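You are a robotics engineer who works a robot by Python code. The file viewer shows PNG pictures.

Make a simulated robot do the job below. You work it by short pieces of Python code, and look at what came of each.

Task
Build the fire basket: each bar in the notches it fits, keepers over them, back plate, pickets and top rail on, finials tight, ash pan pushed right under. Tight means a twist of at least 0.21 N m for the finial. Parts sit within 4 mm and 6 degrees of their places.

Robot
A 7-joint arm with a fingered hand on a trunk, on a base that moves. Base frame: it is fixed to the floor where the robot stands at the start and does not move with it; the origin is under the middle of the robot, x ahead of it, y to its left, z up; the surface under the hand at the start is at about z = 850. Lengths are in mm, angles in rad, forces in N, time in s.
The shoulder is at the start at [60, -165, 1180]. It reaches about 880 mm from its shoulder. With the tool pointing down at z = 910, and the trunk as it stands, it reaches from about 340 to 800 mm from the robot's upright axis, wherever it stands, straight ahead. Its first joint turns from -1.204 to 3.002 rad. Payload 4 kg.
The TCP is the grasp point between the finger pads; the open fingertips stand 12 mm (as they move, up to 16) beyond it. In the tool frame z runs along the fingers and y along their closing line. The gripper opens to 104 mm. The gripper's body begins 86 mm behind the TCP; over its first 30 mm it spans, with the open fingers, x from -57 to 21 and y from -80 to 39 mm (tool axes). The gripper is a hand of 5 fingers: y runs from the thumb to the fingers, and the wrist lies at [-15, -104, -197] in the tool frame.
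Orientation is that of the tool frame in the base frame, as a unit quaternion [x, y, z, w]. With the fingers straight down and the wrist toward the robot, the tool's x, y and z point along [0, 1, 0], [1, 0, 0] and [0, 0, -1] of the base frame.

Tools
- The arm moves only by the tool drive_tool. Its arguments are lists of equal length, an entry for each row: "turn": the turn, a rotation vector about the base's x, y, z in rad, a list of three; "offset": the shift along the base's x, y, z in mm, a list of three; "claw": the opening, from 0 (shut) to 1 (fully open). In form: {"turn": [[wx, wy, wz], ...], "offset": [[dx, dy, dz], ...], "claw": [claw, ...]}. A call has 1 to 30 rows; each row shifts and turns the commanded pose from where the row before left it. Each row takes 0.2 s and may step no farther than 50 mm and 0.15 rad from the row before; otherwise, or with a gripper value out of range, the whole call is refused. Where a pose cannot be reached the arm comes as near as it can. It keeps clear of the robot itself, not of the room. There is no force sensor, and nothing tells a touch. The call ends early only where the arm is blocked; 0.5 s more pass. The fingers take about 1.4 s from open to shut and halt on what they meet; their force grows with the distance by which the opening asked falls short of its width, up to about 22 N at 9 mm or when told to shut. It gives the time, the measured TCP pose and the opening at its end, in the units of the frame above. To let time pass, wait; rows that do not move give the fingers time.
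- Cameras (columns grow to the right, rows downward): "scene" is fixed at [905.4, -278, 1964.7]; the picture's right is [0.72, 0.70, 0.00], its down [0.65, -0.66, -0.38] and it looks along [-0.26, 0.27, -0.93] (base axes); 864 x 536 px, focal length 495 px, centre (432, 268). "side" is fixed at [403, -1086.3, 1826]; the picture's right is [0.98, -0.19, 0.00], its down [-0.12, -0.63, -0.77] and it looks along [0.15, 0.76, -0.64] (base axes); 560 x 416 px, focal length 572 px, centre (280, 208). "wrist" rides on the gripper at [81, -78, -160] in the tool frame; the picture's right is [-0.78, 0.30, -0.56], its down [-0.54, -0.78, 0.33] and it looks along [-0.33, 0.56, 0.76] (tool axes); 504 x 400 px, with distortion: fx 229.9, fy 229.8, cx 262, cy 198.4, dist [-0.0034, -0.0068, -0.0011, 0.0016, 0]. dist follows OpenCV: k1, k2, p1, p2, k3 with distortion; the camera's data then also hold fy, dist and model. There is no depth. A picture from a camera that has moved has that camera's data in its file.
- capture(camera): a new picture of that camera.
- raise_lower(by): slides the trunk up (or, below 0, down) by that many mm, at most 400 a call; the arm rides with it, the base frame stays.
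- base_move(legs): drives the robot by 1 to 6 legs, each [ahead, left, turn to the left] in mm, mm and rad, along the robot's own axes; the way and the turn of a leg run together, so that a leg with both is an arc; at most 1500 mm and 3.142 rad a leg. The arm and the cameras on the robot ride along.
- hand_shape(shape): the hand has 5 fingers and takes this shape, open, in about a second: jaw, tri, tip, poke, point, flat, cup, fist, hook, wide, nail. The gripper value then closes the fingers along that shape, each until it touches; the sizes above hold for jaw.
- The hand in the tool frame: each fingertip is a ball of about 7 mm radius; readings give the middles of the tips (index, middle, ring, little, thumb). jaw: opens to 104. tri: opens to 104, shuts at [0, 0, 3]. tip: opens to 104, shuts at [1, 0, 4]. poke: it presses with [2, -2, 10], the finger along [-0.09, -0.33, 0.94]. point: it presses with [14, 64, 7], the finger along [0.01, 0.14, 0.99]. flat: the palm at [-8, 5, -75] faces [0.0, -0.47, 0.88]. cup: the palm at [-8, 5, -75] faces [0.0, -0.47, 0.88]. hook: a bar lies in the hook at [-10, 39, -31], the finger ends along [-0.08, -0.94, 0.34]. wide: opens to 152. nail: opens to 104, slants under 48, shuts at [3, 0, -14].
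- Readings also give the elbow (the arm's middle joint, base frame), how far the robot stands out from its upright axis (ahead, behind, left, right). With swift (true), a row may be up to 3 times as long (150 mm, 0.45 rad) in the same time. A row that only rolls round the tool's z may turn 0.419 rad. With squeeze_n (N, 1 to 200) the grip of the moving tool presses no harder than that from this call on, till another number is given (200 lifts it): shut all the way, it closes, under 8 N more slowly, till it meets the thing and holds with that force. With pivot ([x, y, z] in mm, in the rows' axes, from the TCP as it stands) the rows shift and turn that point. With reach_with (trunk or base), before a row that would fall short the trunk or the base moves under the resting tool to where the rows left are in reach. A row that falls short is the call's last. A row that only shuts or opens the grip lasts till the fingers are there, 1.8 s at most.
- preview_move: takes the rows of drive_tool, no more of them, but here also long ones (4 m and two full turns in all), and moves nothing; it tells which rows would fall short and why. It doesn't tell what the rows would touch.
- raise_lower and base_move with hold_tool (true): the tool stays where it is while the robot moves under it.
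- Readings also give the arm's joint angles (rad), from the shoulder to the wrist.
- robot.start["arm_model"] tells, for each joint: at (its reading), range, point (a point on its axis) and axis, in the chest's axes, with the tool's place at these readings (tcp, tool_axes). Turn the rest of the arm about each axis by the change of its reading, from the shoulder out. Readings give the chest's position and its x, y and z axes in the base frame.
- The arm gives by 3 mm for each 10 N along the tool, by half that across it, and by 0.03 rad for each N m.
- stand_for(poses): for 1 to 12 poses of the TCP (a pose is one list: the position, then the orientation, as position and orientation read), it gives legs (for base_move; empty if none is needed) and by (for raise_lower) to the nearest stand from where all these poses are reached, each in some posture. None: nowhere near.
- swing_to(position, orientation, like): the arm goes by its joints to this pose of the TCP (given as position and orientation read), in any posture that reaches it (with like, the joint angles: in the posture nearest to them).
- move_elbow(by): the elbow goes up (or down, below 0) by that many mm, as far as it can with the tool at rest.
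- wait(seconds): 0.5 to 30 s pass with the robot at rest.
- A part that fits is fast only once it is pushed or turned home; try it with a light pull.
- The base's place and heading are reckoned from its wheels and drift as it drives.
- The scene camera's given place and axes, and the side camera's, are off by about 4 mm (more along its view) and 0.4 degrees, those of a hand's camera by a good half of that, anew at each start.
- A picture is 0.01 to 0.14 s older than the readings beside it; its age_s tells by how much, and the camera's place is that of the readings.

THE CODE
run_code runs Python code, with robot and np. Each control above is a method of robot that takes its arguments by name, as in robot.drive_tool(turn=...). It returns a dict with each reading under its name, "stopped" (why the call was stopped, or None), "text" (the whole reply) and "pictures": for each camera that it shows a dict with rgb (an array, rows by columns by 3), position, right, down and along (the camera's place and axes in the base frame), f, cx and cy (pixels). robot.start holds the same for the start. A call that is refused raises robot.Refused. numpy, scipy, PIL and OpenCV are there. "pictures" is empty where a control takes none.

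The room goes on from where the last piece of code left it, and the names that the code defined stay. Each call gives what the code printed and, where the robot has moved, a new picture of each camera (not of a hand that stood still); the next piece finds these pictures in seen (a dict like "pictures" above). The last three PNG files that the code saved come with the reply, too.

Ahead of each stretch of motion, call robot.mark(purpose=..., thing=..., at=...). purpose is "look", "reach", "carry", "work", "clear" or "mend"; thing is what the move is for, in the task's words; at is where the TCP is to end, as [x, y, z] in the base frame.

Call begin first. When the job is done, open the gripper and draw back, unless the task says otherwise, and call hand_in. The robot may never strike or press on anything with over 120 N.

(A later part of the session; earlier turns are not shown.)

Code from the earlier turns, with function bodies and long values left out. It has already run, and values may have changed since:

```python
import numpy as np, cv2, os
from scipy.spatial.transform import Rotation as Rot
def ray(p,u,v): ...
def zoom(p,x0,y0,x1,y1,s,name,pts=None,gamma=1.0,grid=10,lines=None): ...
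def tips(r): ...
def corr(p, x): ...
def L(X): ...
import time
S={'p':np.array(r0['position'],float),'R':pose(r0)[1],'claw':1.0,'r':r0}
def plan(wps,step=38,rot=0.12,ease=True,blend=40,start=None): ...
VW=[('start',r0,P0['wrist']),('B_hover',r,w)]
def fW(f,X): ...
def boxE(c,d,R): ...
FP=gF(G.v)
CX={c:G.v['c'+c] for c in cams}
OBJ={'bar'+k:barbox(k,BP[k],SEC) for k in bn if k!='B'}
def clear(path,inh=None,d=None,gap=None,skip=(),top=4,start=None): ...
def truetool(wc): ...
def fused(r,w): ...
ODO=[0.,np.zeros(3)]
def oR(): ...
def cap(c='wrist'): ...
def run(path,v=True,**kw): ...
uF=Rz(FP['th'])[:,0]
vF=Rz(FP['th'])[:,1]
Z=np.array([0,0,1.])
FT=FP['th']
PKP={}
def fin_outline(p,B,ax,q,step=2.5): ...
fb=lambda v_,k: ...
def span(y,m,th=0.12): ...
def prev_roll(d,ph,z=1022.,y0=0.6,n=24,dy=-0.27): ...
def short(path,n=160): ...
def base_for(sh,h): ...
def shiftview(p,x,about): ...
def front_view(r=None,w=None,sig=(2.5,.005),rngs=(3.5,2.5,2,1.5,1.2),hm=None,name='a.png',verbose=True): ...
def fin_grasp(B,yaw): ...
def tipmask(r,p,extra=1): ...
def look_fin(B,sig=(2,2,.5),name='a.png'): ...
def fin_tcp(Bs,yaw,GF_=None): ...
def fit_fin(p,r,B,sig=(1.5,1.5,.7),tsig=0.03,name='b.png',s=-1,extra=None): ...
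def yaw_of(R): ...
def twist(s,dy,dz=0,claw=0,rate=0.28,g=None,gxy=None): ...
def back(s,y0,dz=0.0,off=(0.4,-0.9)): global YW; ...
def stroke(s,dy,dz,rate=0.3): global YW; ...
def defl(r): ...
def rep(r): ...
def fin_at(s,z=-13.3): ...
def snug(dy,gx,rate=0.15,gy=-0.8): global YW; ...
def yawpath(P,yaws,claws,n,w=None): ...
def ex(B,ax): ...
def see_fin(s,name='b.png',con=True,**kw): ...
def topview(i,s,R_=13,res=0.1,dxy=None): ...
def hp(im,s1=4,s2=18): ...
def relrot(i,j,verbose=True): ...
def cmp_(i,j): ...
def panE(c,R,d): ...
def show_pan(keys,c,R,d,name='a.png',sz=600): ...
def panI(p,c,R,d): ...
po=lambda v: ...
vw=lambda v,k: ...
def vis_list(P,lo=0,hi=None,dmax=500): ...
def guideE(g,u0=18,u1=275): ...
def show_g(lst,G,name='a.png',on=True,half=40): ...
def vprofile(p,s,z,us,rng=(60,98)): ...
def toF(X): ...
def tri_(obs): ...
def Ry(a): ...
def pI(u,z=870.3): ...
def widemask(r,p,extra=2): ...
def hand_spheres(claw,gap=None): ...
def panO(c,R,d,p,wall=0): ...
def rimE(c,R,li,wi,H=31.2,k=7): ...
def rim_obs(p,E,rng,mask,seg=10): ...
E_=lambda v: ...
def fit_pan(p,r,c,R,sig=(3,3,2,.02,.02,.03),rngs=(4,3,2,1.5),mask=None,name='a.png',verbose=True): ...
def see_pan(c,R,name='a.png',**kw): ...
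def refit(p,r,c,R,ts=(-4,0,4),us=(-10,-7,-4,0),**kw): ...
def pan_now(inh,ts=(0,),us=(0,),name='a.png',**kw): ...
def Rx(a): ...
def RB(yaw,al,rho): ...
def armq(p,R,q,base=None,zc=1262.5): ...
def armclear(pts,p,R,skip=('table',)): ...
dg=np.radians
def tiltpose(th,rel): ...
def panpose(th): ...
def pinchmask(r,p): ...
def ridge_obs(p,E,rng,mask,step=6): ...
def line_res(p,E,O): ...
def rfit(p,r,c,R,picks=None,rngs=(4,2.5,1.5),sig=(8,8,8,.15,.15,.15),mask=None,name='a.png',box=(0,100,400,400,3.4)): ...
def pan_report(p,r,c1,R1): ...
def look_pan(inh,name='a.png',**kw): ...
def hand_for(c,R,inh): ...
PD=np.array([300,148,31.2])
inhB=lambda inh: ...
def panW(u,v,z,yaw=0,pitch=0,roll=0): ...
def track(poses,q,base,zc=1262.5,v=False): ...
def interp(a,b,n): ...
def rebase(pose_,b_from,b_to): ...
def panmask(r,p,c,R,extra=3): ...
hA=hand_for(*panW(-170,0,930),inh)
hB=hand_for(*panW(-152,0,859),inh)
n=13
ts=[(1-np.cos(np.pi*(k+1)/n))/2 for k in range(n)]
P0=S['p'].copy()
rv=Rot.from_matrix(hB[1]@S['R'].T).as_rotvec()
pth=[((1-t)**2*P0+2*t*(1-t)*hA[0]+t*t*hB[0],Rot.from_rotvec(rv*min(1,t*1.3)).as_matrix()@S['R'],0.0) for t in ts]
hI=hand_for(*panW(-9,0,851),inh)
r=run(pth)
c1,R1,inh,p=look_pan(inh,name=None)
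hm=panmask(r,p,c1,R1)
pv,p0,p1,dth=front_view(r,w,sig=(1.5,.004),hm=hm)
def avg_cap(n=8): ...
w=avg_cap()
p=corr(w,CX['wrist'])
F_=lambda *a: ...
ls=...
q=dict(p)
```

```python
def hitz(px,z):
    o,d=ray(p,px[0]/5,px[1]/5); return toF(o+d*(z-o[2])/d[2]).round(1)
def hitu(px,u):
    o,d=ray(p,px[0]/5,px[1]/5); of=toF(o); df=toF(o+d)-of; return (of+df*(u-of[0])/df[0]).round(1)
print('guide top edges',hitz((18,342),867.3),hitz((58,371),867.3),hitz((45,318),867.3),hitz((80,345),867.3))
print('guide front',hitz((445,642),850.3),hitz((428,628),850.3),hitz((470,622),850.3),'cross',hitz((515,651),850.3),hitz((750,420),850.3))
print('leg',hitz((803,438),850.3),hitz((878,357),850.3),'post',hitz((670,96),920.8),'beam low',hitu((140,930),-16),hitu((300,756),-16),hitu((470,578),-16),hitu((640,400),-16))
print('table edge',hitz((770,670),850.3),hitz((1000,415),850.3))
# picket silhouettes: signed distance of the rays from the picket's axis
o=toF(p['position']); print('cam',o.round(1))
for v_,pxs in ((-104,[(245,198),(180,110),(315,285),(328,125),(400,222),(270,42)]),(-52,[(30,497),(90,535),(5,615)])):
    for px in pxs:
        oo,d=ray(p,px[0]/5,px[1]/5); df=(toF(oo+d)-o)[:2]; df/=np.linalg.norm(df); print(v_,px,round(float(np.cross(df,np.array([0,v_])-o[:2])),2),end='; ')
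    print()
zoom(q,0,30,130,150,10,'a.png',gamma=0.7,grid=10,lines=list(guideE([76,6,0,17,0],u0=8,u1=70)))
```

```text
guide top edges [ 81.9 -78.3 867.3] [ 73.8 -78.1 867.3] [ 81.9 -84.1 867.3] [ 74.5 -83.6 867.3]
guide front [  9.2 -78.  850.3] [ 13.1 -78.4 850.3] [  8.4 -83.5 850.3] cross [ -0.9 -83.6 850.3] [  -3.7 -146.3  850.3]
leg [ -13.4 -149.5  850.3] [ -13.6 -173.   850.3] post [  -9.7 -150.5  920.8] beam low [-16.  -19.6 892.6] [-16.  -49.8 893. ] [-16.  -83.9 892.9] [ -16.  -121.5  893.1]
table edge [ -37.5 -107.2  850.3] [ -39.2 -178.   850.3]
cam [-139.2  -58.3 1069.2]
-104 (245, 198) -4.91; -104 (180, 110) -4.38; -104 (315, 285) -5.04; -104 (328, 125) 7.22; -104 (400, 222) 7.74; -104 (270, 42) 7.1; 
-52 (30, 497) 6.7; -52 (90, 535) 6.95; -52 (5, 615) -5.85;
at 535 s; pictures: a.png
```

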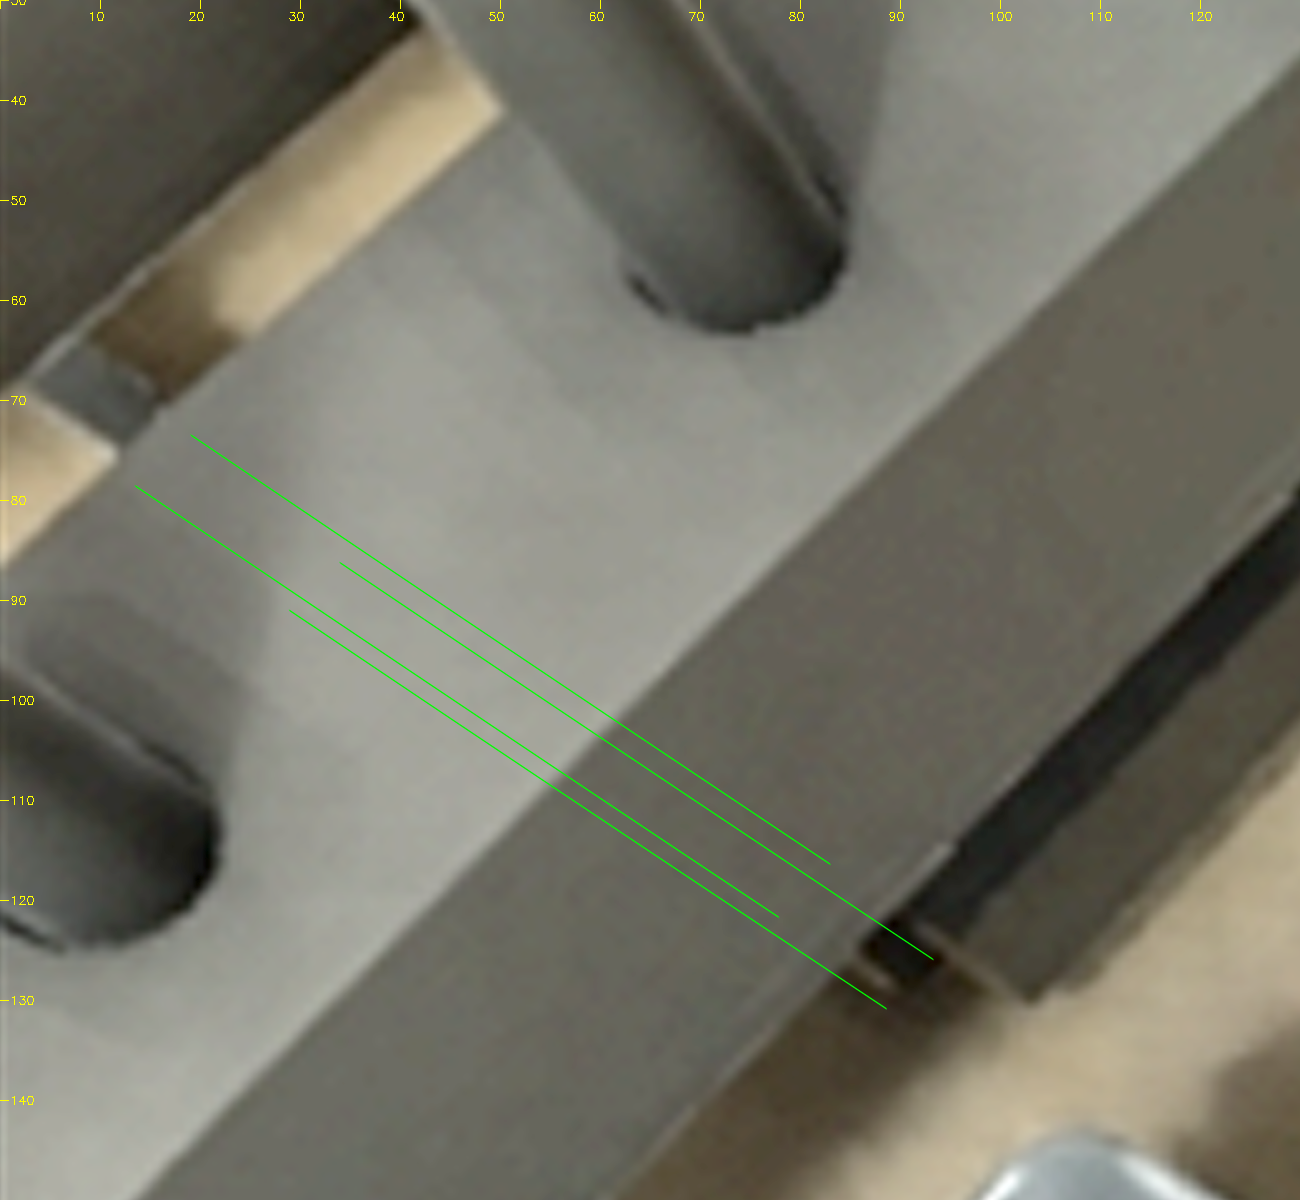

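```python
V0=-1.5
hC=hand_for(*panW(-140,V0,855),inh); hD=hand_for(*panW(-95,V0,854.3),inh)
print(toF(S['p']).round(1),toF(hC[0]).round(1),(Rot.from_matrix(hC[1]@S['R'].T).as_rotvec()*1000).round(1))
pth=[((S['p']+hC[0])/2-uF*2,hC[1],0.0),(hC[0],hC[1],0.0)]+[(hC[0]+(hD[0]-hC[0])*t,hC[1],0.0) for t in (0.2,0.4,0.6,0.78,0.92,1.0)]
r=run(pth); rep(r); print(r['fingertips'])
time.sleep(0.5); w=avg_cap(4); VW.append(('pan',r,w)); p=corr(w,CX['wrist']); pm,Rm=truetool(p)
def framemask(p,m):
    m=m.copy()
    for X in (np.array([F_(u_,v_,z_) for u_ in(-16.5,16.5) for v_ in np.linspace(-175,60,12) for z_ in (892,921)]),):
        ok=(X-p['position'])@p['along']>25; mm=np.zeros(m.shape,np.uint8); d=X[ok]-p['position']; q_=np.c_[d@p['right'],d@p['down']]/(d@p['along'])[:,None]*229.9+[262,198.4]
        cv2.fillConvexPoly(mm,cv2.convexHull(np.clip(q_,-3000,3000).round().astype(np.int32)),1); m|=cv2.dilate(mm,np.ones((7,7),np.uint8))>0
    return m
c1,R1=rfit(p,r,pm+Rm@inh[0],Rm@inh[1],mask=framemask(p,pinchmask(r,p)),sig=(3,3,2,.02,.02,.03),name=None); inh1=pan_report(p,r,c1,R1); print('pan in frame',toF(c1).round(1))
q=dict(p); q['rgb']=np.clip(255*(p['rgb']/255.)**0.5*1.15,0,255).astype(np.uint8)
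zoom(q,0,0,400,400,3.2,'a.png',grid=20,lines=list(rimE(c1,R1,119,72.8))+[(F_(-16,-170,920.8),F_(-16,40,920.8)),(F_(-16,-170,893),F_(-16,40,893))]+list(guideE([76.7,6,0,17,V0],u0=9,u1=70))[4:6])
```

```text
[-169.9  -76.2  874.2] [-158.1  -77.6  870.4] [ 0.9 -3.7  3.3]
t=537.1 pos [296.4 -39.4 869.4] err [ 0.2  0.6 -0.3] rot err [-2.1  6.5 -5.1] gap 0.1 q [ 1.59  0.38 -2.17  1.74 -1.85  1.32  0.35] 
   tips [[6.3, 5.1, 3.1], [-10.0, 4.6, 3.7]] [0.7, -8.0, 3.4] defl -2.55 err tool [ 0.4 -0.3  0.6]
[[6.3, 5.1, 3.1], [-10.0, 4.6, 3.7], [-27.1, 1.9, -0.8], [-41.7, 4.9, -13.0], [0.7, -8.0, 3.4]]
   n [0, 7, 8, 15] med 0.08 sd [1.4 0.4 1. ] [15. 12.  2.]
   tcp in pan [-18.9 -76.   13.4] hand in pan yaw,al,rho [-3.7 15.2 22.2] | pan yaw,pitch,roll [20.2  0.4 -1. ] corner z [0.8 3.4 2.6 5.1]
   tips in pan [[-11.3, -79.1, 10.4], [-26.9, -79.4, 5.8], [-44.8, -79.7, 6.3], [-61.1, -88.1, 12.3], [-18.7, -67.3, 13.5]]
pan in frame [-94.2  -1.4 853.3]
at 537 s; pictures: scene, wrist, side, a.png
```

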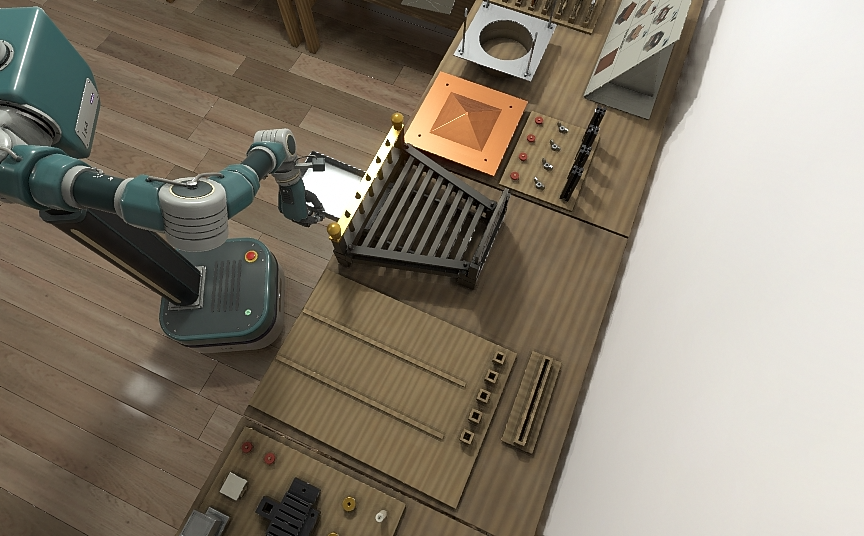

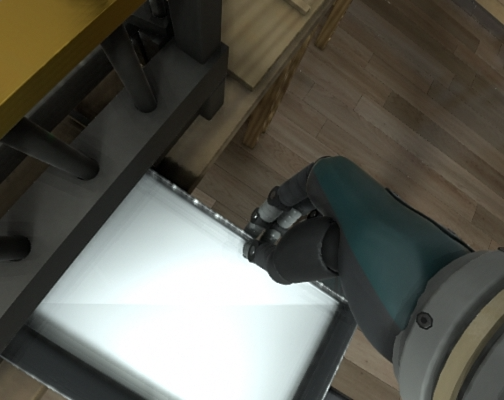

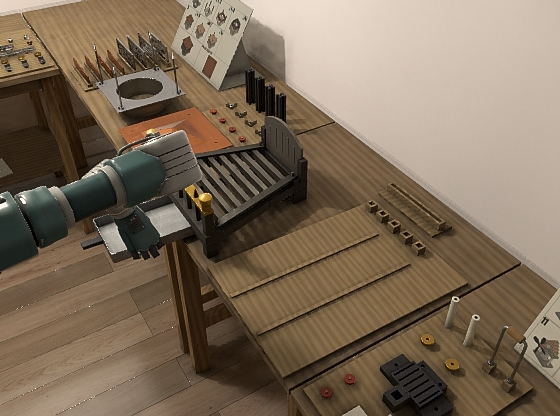

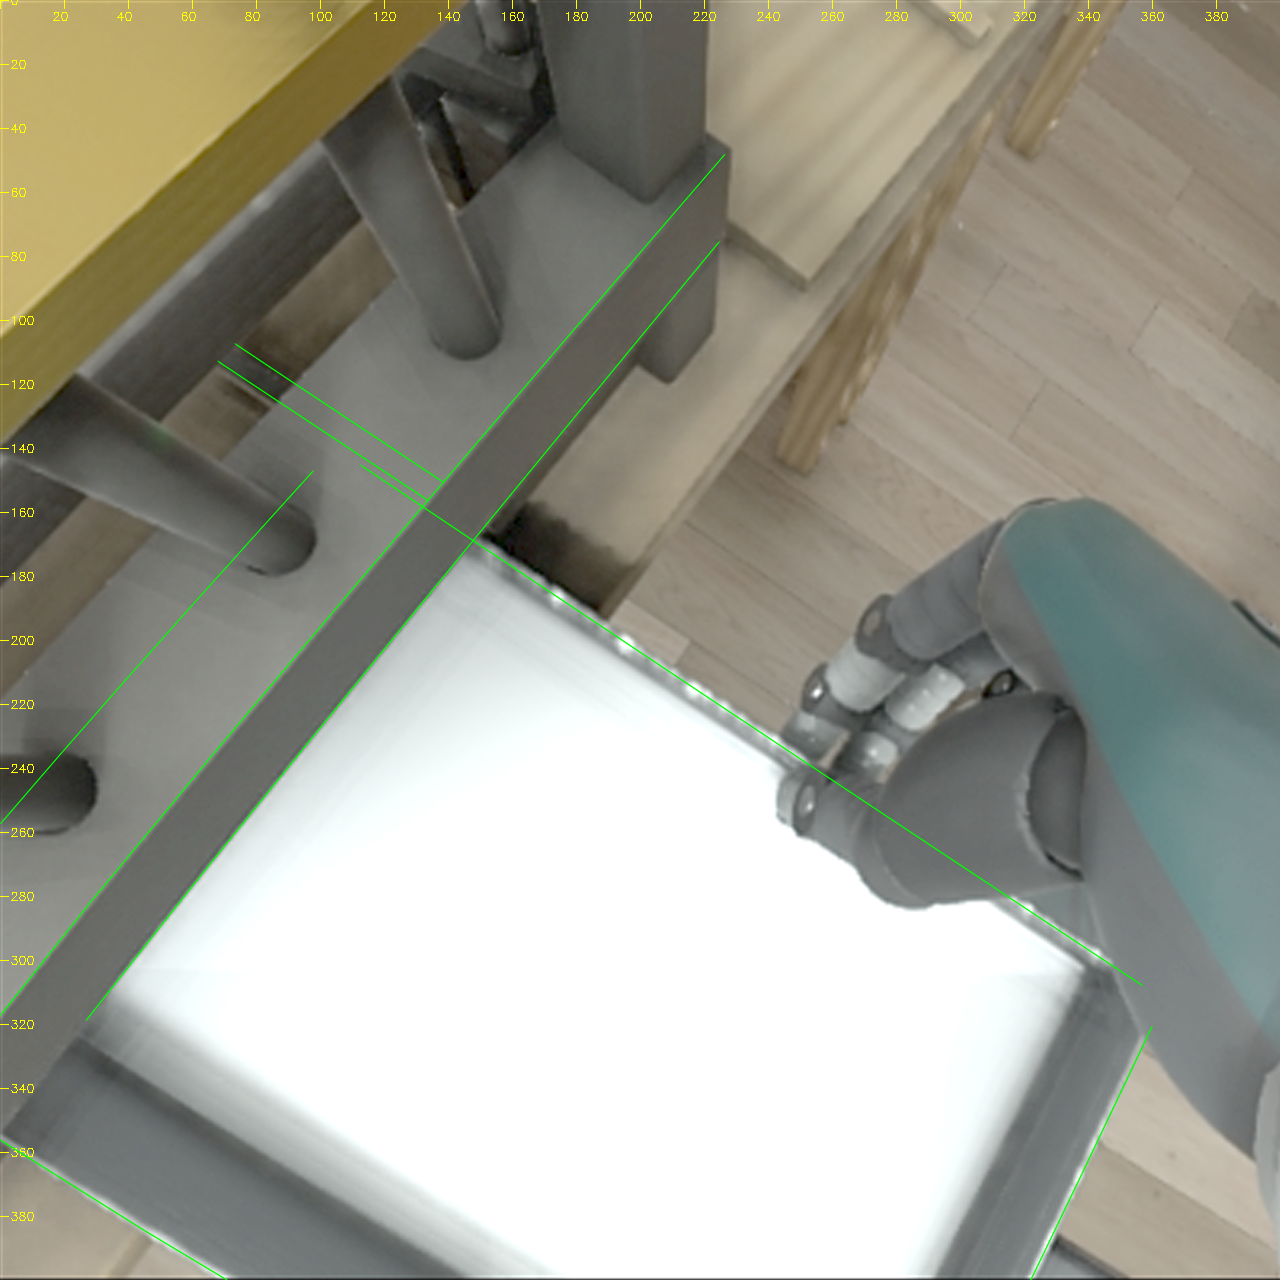

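```python
hE=hand_for(*panW(-14,V0,854.0),inh); P0=S['p'].copy()
ts=(0.1,0.27,0.46,0.65,0.81,0.93,0.99,1.0); dz=(0,0,0,0,-0.4,-1.3,-2.6,-3.3)
pth=[(P0+(hE[0]-P0)*t+Z*z,S['R'],0.0) for t,z in zip(ts,dz)]
clear(pth,gap=2,skip=('pan',),top=5); print(toF(pth[-1][0]).round(1))
r=run(pth); rep(r); print(r['fingertips'],[toF(x).round(1).tolist() for x in tips(r)])
time.sleep(0.5); w=avg_cap(4); VW.append(('pan',r,w)); p=corr(w,CX['wrist']); pm,Rm=truetool(p)
c1,R1=pm+Rm@inh[0],Rm@inh[1]; print('pan by hand',toF(c1).round(1))
q=dict(p); q['rgb']=np.clip(255*(p['rgb']/255.)**0.6*1.1,0,255).astype(np.uint8)
zoom(q,0,0,504,400,2.7,'a.png',grid=20,lines=list(rimE(c1,R1,119,72.8)))
```

```text
clear: hand-table 4.3@7, hand-beam 6.9@7, hand-postR 17.7@7, hand-ppk@-104 18.2@7, hand-ppkt@-52 21.7@7 of 8
[-32.1 -77.6 866.1]
t=539.2 pos [372.5 -11.4 865.8] err [ 0.5 -0.  -0.3] rot err [ 0.1  4.6 -3.4] gap 0.1 q [ 1.57  0.41 -2.15  1.5  -1.81  1.27  0.1 ] 
   tips [[6.3, 5.1, 3.1], [-11.0, 4.8, 2.9]] [0.7, -8.0, 3.4] defl -3.05 err tool [0.3 0.4 0.3]
[[6.3, 5.1, 3.1], [-11.0, 4.8, 2.9], [-27.1, 1.9, -0.8], [-41.7, 4.9, -13.0], [0.7, -8.0, 3.4]] [[-24.1, -81.0, 862.8], [-40.9, -81.8, 858.7], [-57.7, -81.4, 858.9], [-74.0, -89.6, 865.1], [-31.4, -69.1, 865.7]]
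pan by hand [-13.5  -1.6 850.2]
at 539 s; pictures: scene, wrist, side, a.png
```

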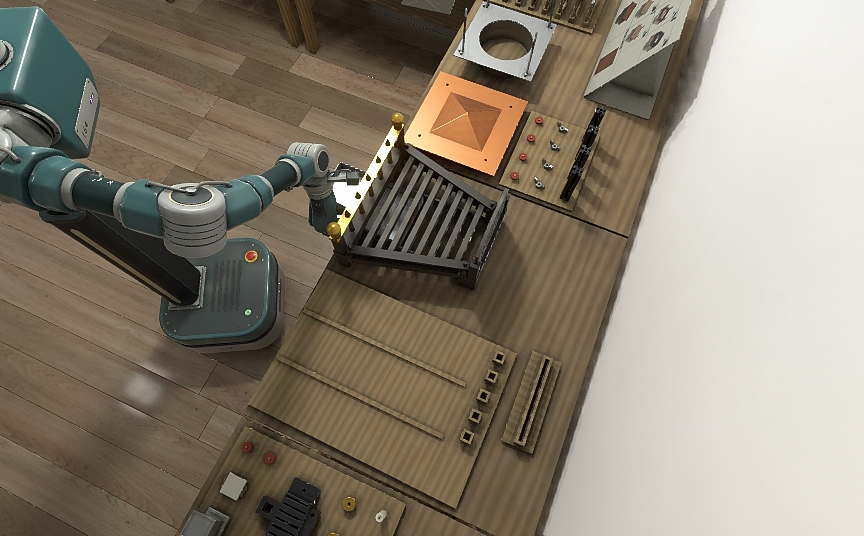

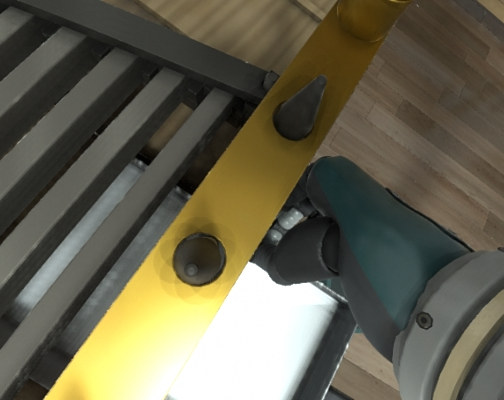

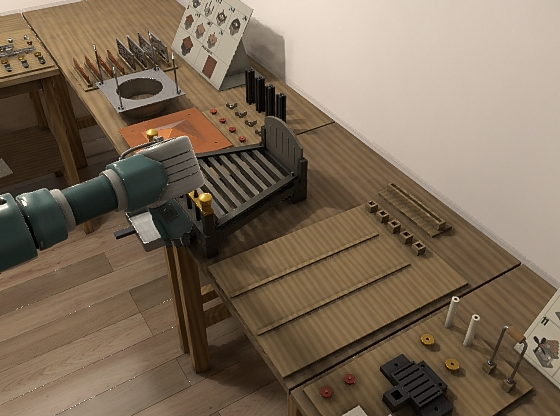

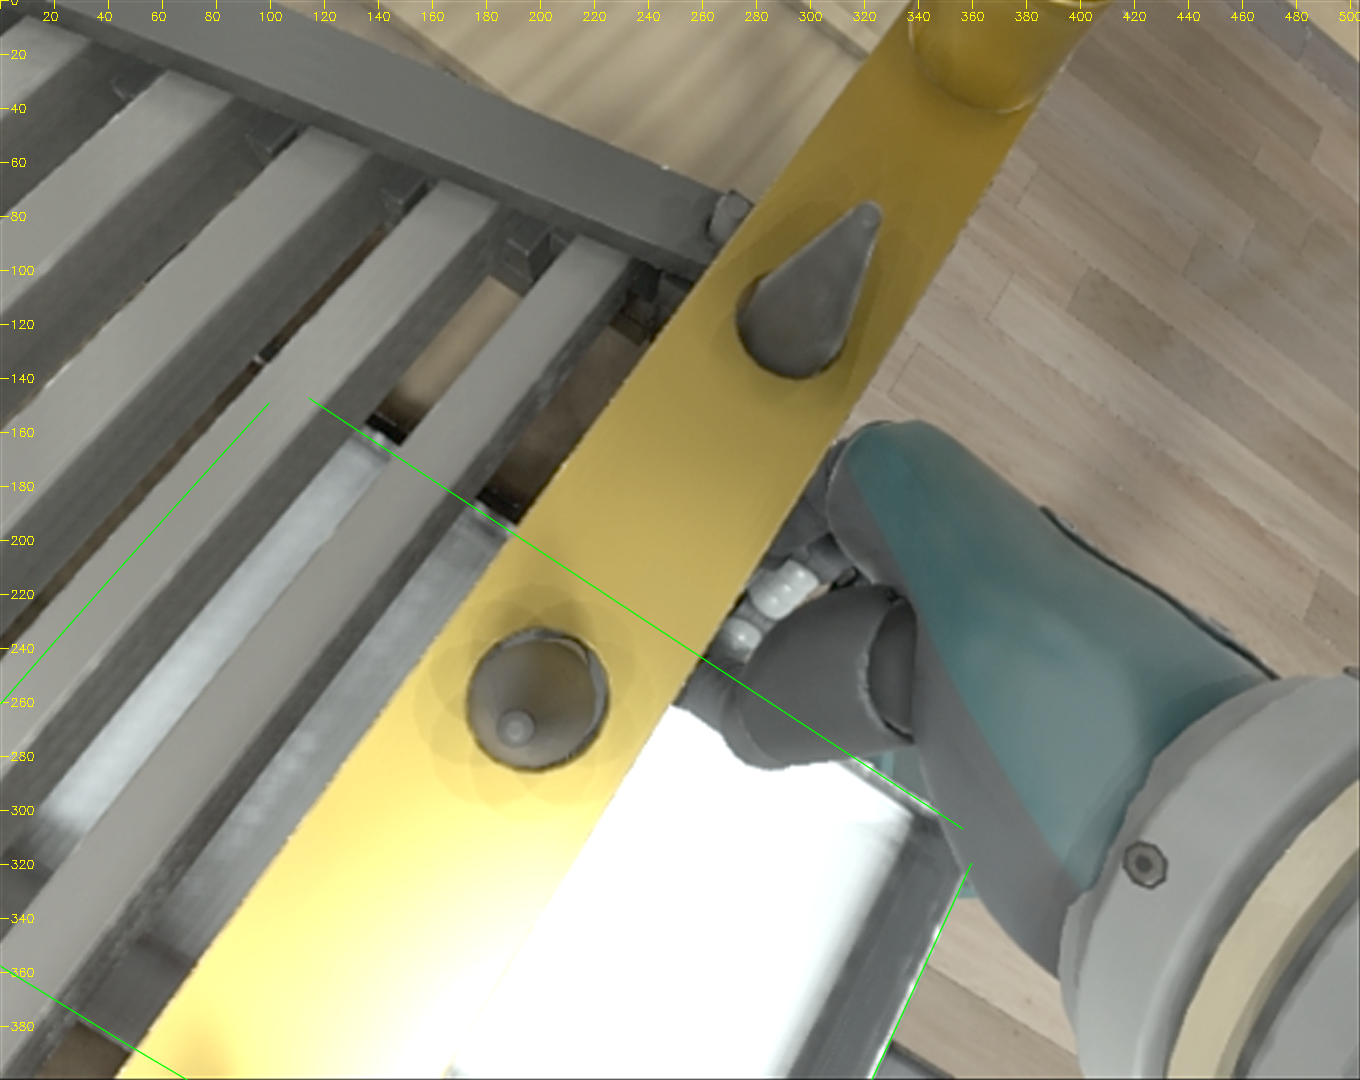

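```python
RPU=RB(FT,dg(35),dg(18)); IDX=np.array([6,7,4.])
def tcp_push(u_end,z=873.8,v=V0): return F_(u_end-7,v,z)-RPU@IDX
pB=tcp_push(-183.5-20,z=876)
robot.mark(purpose='reach',thing='ash pan handle',at=[float(x) for x in oR().T@(pB-ODO[1])])
P0=S['p'].copy(); Rs=S['R']; rv=Rot.from_matrix(RPU@Rs.T).as_rotvec(); Rm_=lambda t:Rot.from_rotvec(rv*t).as_matrix()@Rs
f0=toF(P0); fB=toF(pB); print(f0.round(1),fB.round(1))
pth=[(P0+Z*2.5-uF*0.5,Rs,0.11),(P0+Z*10-uF*4,Rs,0.11)]
pth+=plan([(F_(-52,f0[1],912),Rm_(0.12),0.11),(F_(-185,-38,916),Rm_(0.85),0.02),(F_(fB[0]-8,fB[1]-3,900),RPU,0.0),(pB,RPU,0.0)],step=30,rot=0.09,blend=26,start=dict(p=pth[-1][0],R=Rs,claw=0.11))
for x in pth: print(toF(x[0]).round(),round(x[2],2),end='; ')
print(short(pth))
# pan's walls and handle as obstacles
cN,RN=panW(-13.5,V0,850.3)
for nm,c_,d_ in (('pw_rear',[-119,0,15.6],[2,148,31.2]),('pw_r',[0,-73,15.6],[240,2,31.2]),('pw_h',[-145,0,23.3],[50,21,9.8])): OBJ[nm]=(cN+RN@c_,np.array(d_,float),RN)
clear(pth[2:],skip=('pan',),top=6,start=dict(p=pth[1][0],R=Rs,claw=0.11))
```

```text
[-32.1 -77.6 866.1] [-218.8    3.9  877.4]
[-33. -78. 869.] 0.11; [-36. -78. 876.] 0.11; [-43. -78. 891.] 0.11; [-62. -75. 911.] 0.1; [-90. -66. 913.] 0.08; [-117.  -58.  914.] 0.07; [-145.  -50.  915.] 0.05; [-173.  -41.  915.] 0.03; [-198.  -26.  911.] 0.01; [-218.   -7.  903.] 0.0; [-222.    3.  887.] 0.0; [-219.    4.  877.] 0.0; None
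clear: hand-pw_r 4.1@0, hand-pw_rear 9.3@3, hand-beam 9.7@0, hand-table 16.9@0, hand-ppk@-104 19.7@0, hand-pw_h 20.0@9 of 10
at 539 s; pictures: scene, wrist, side
```

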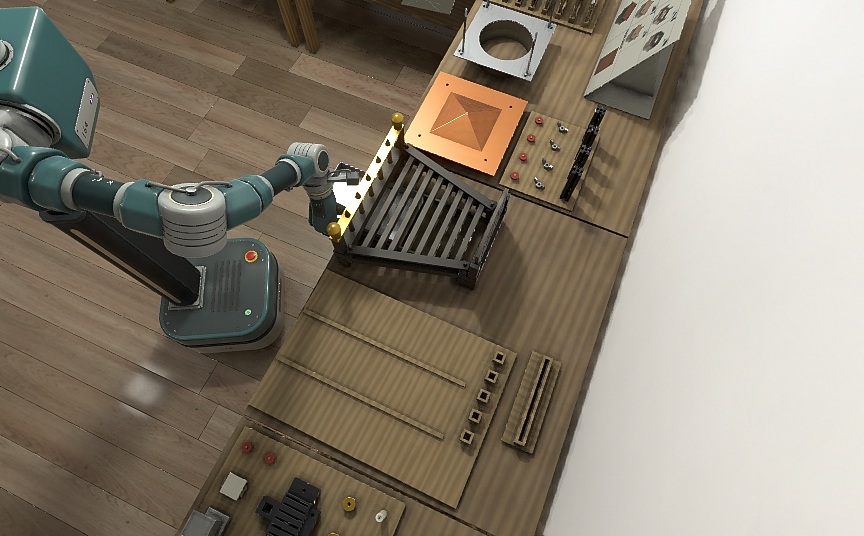

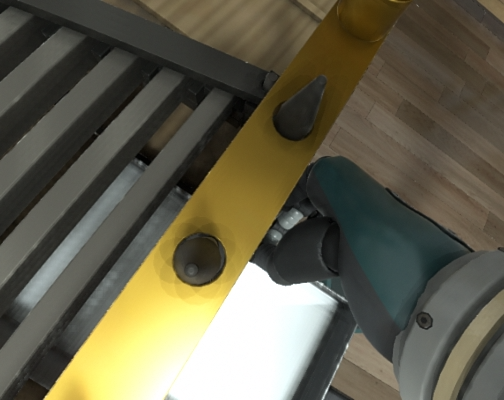

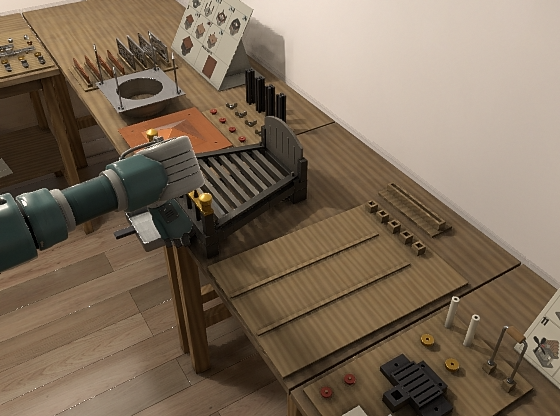

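```python
robot.mark(purpose='clear',thing='ash pan',at=[float(x) for x in oR().T@(F_(-62,-75,911)-ODO[1])])
r=run([(P0+Z*0.8,Rs,0.095)]); rep(r); print([toF(x).round(1).tolist() for x in tips(r)])
time.sleep(0.6); w=avg_cap(3); p=corr(w,CX['wrist'])
q=dict(p); q['rgb']=np.clip(255*(p['rgb']/255.)**0.6*1.1,0,255).astype(np.uint8)
zoom(q,0,0,504,400,2.7,'a.png',grid=20,lines=list(rimE(cN,RN,119,72.8)))
```

```text
t=540.7 pos [372.6  -9.9 866.5] err [ 0.6  1.5 -0.4] rot err [-1.6  4.6 -5.5] gap 13.4 q [ 1.57  0.41 -2.15  1.5  -1.81  1.27  0.09] 
   tips [[6.8, 14.4, 3.5], [-11.8, 13.5, 3.3]] [-0.2, -14.4, 3.4] defl -2.3 err tool [ 1.  -0.7  1. ]
[[-21.6, -88.1, 860.1], [-39.7, -88.3, 855.8], [-54.9, -92.4, 854.6], [-71.4, -98.8, 861.2], [-32.6, -61.8, 868.4]]
at 541 s; pictures: scene, wrist, side, a.png
```

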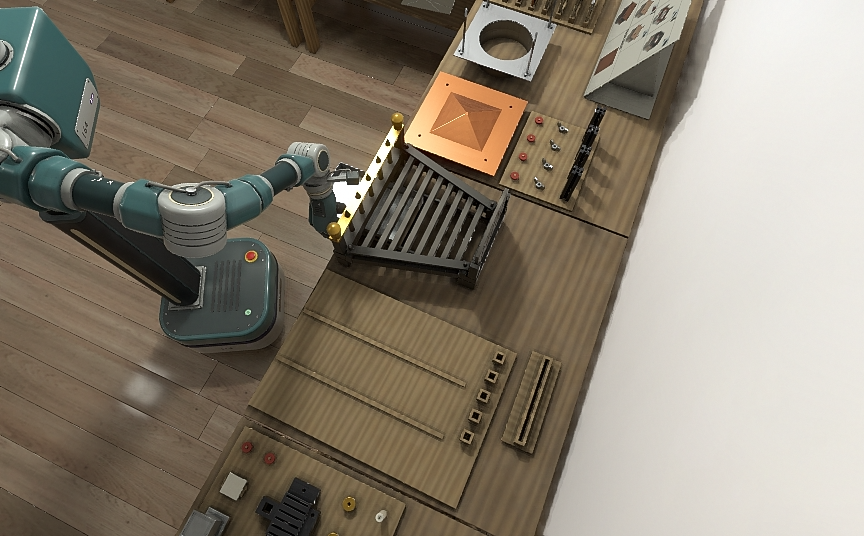

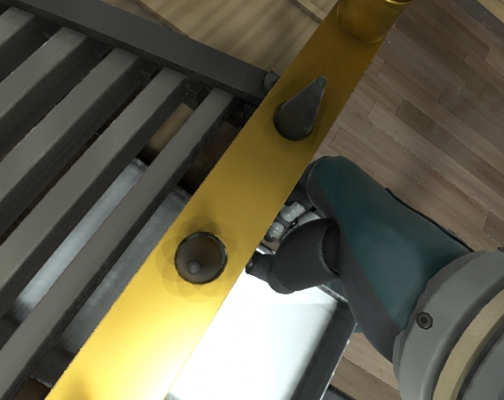

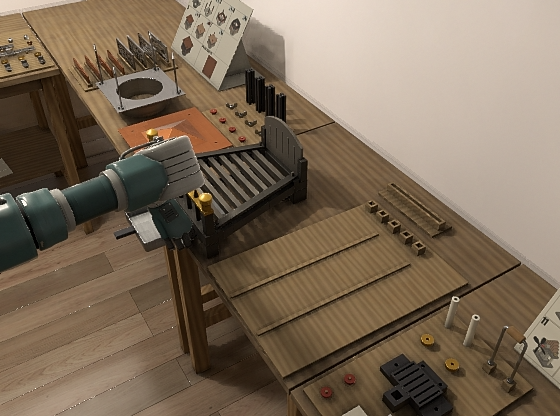

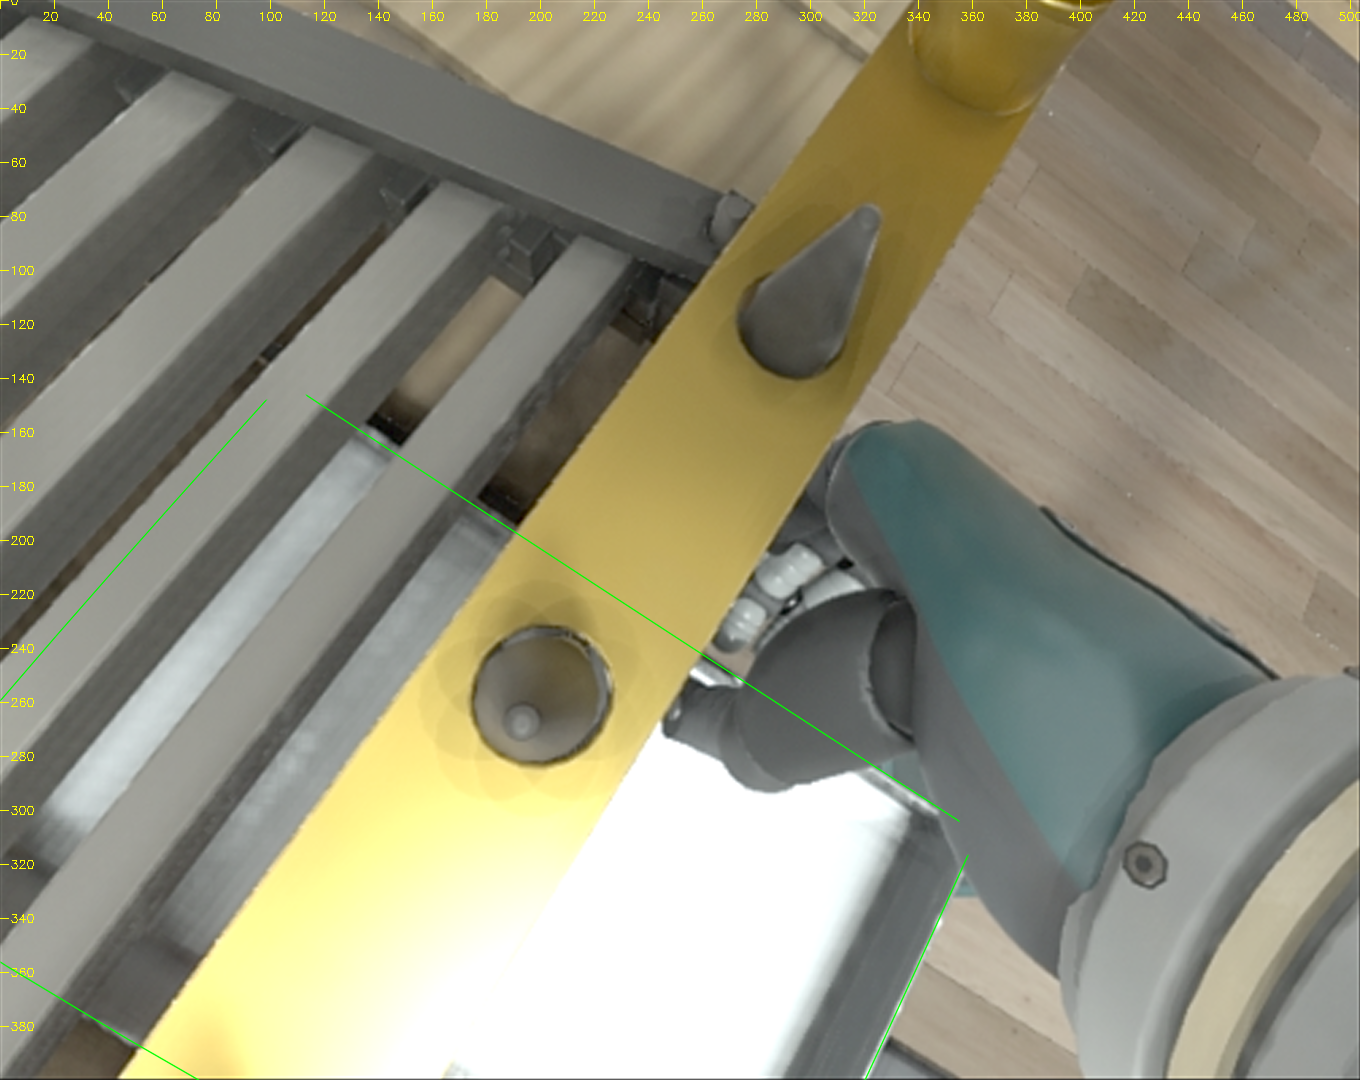

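```python
robot.mark(purpose='reach',thing='ash pan handle',at=[float(x) for x in oR().T@(pB-ODO[1])])
pth=[(P0+Z*9-uF*3.5,Rs,0.095)]
pth+=plan([(F_(-52,f0[1],913),Rm_(0.12),0.095),(F_(-185,-38,918),Rm_(0.85),0.02),(F_(fB[0]-8,fB[1]-3,900),RPU,0.0),(pB,RPU,0.0)],step=30,rot=0.09,blend=26,start=dict(p=pth[-1][0],R=Rs,claw=0.095))
r=run(pth,squeeze_n=12); rep(r); print([toF(x).round(1).tolist() for x in tips(r)])
time.sleep(0.6); w=avg_cap(4); VW.append(('pan',r,w)); p=corr(w,CX['wrist'])
hE_=boxE(cN+RN@[-145,0,23.3],np.array([50,21,9.8]),RN)
q=dict(p); q['rgb']=np.clip(255*(p['rgb']/255.)**0.6*1.1,0,255).astype(np.uint8)
zoom(q,0,0,400,400,3.2,'a.png',grid=20,lines=list(rimE(cN,RN,119,72.8)[1:])+list(hE_)+[(F_(-16,-170,920.8),F_(-16,100,920.8)),(F_(-16,-170,893),F_(-16,100,893))],pts=tips(r))
```

```text
t=543.4 pos [ 1.680e+02 -8.000e-01  8.786e+02] err [-0.5  0.5  1.2] rot err [ 0.8 -3.  -3.6] gap 0.0 q [ 1.39 -0.04 -2.06  1.66 -2.02  1.77  0.85] 
   tips [[6.1, 5.3, 4.2], [-10.9, 2.4, 3.3]] [-1.2, -2.8, 1.6] defl -1.2 err tool [ 0.4 -0.9 -0.9]
[[-210.9, 0.7, 877.5], [-225.8, 3.3, 869.1], [-240.1, 0.9, 861.8], [-259.2, -3.4, 862.4], [-219.7, 7.7, 877.4]]
at 543 s; pictures: scene, wrist, side, a.png
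```

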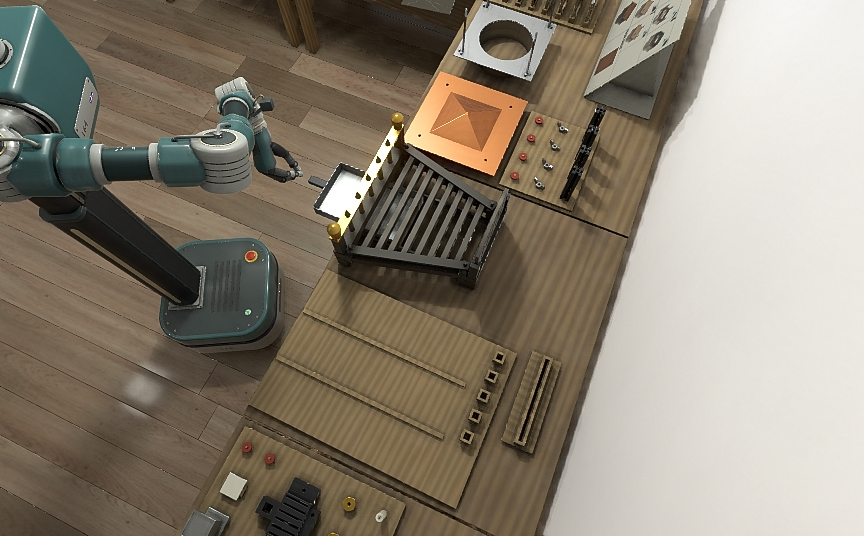

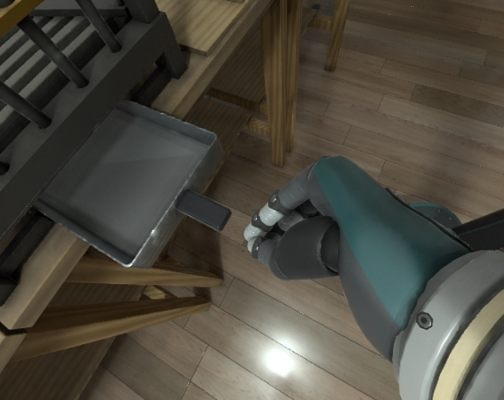

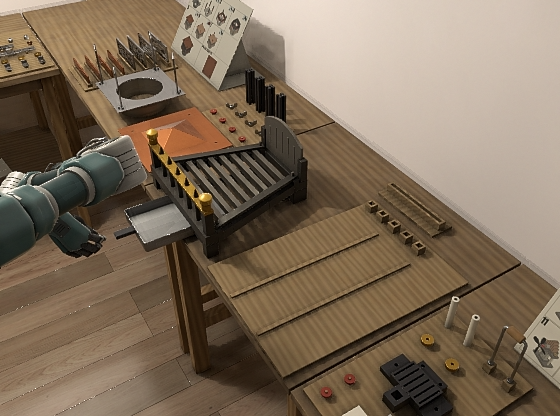

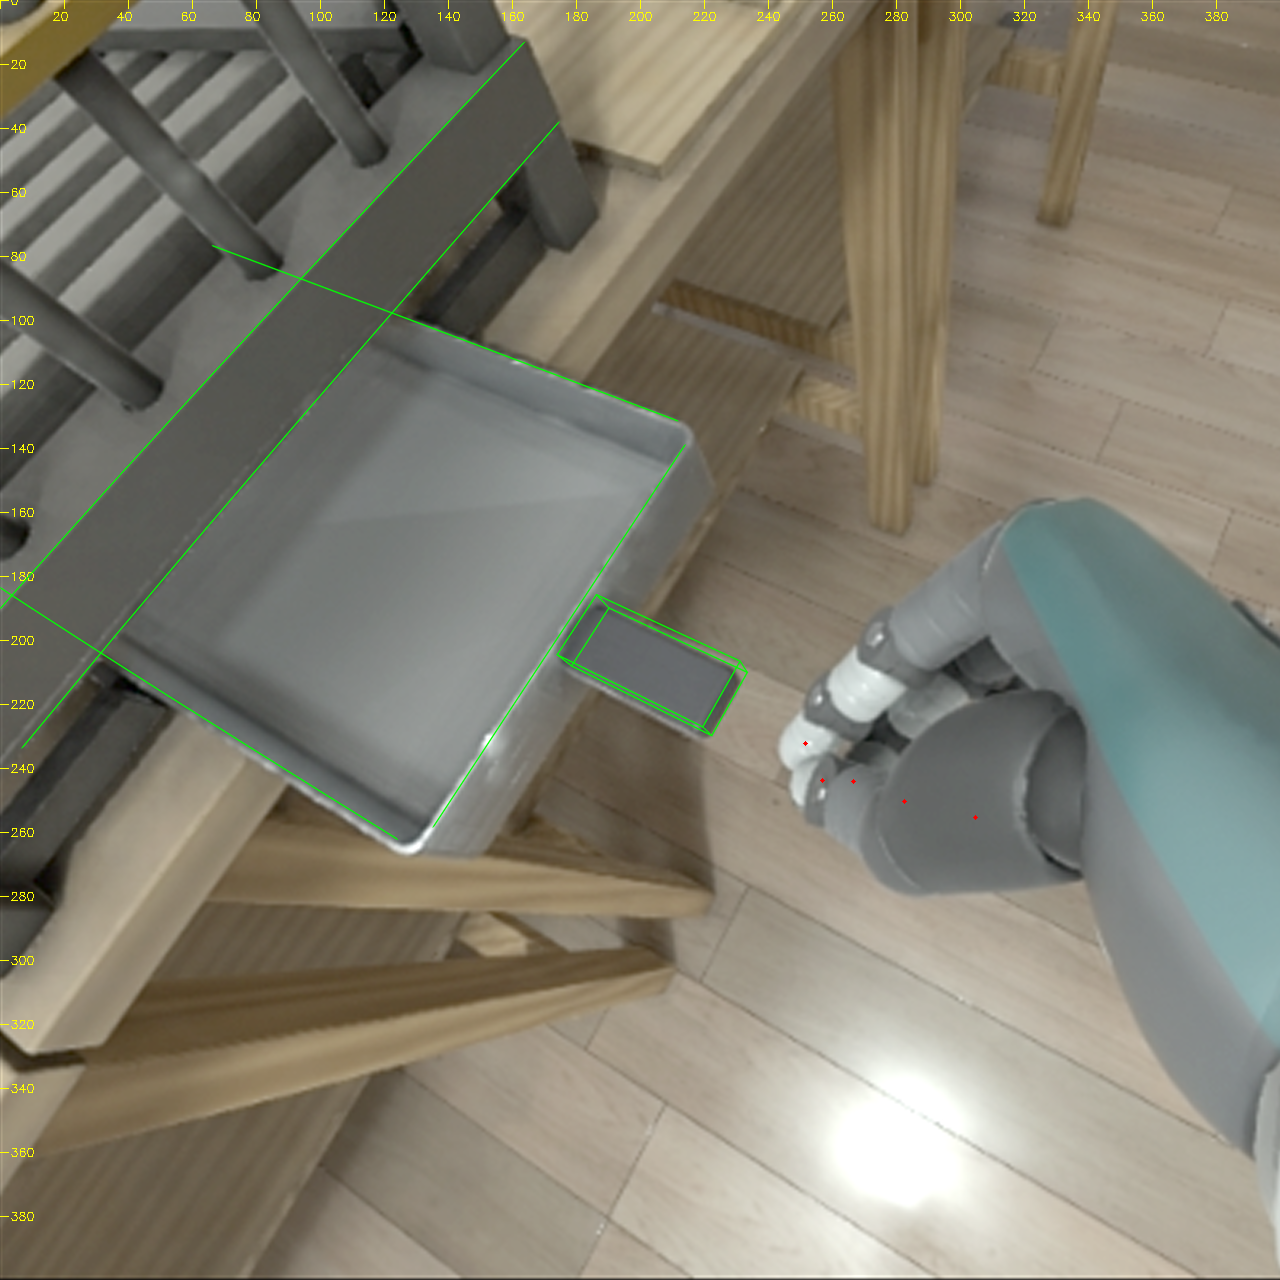

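```python
P0=S['p'].copy(); fi=toF(P0+S['R']@np.array(r['fingertips'][0])); print(fi.round(1))
def ptip(u,v=-0.3,z=873.8): return P0+uF*(u-fi[0])+vF*(v-fi[1])+Z*(z-fi[2])
robot.mark(purpose='work',thing='ash pan',at=[float(x) for x in oR().T@(ptip(-19)-ODO[1])])
us=[-201,-193,-186,-174,-156,-134,-111,-88,-67,-50,-38,-32,-31]
pth=[(ptip(u,z=874.6 if k==0 else 873.8),S['R'],0.0) for k,u in enumerate(us)]
for k in ('pw_rear','pw_r','pw_h','pan'): OBJ.pop(k,None)
clear(pth+[(ptip(-16),S['R'],0)],gap=0,top=5)
r=run(pth); rep(r); print([toF(x).round(1).tolist() for x in tips(r)])
time.sleep(0.6); w=avg_cap(4); VW.append(('pan',r,w)); p=corr(w,CX['wrist'])
cN,RN=panW(toF(tips(r)[0])[0]+7+170,V0+0.7,850.3); print(toF(cN).round(1))
q=dict(p); q['rgb']=np.clip(255*(p['rgb']/255.)**0.5*1.1,0,255).astype(np.uint8)
zoom(q,60,60,360,360,4.2,'a.png',grid=20,lines=list(rimE(cN,RN,119,72.8)[2:3])+list(boxE(cN+RN@[-145,0,23.3],np.array([50,21,9.8]),RN))+[(F_(-16,-120,920.8),F_(-16,100,920.8)),(F_(-16,-120,893),F_(-16,100,893))],pts=tips(r))
```

```text
[-2.106e+02  2.000e-01  8.763e+02]
clear: hand-beam 5.9@13, hand-table 6.2@13, hand-ppk@0 14.4@13, hand-ppk@-52 20.2@13, hand-ppk@52 35.0@13 of 14
t=546.1 pos [338.2  62.6 874.2] err [ 1.6  0.8 -0.7] rot err [-0.1 -1.5 -1.4] gap 0.0 q [ 1.45  0.12 -2.1   1.31 -2.07  1.51  0.42] 
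   tips [[6.1, 5.3, 4.2], [-10.9, 2.4, 3.3]] [-1.2, -2.8, 1.6] defl -1.2 err tool [1.  0.3 1.6]
[[-29.3, -0.2, 873.1], [-44.2, 2.3, 864.8], [-58.5, -0.1, 857.5], [-77.6, -4.4, 858.0], [-38.1, 6.8, 873.0]]
[ 1.477e+02 -8.000e-01  8.503e+02]
at 546 s; pictures: scene, wrist, side, a.png
```

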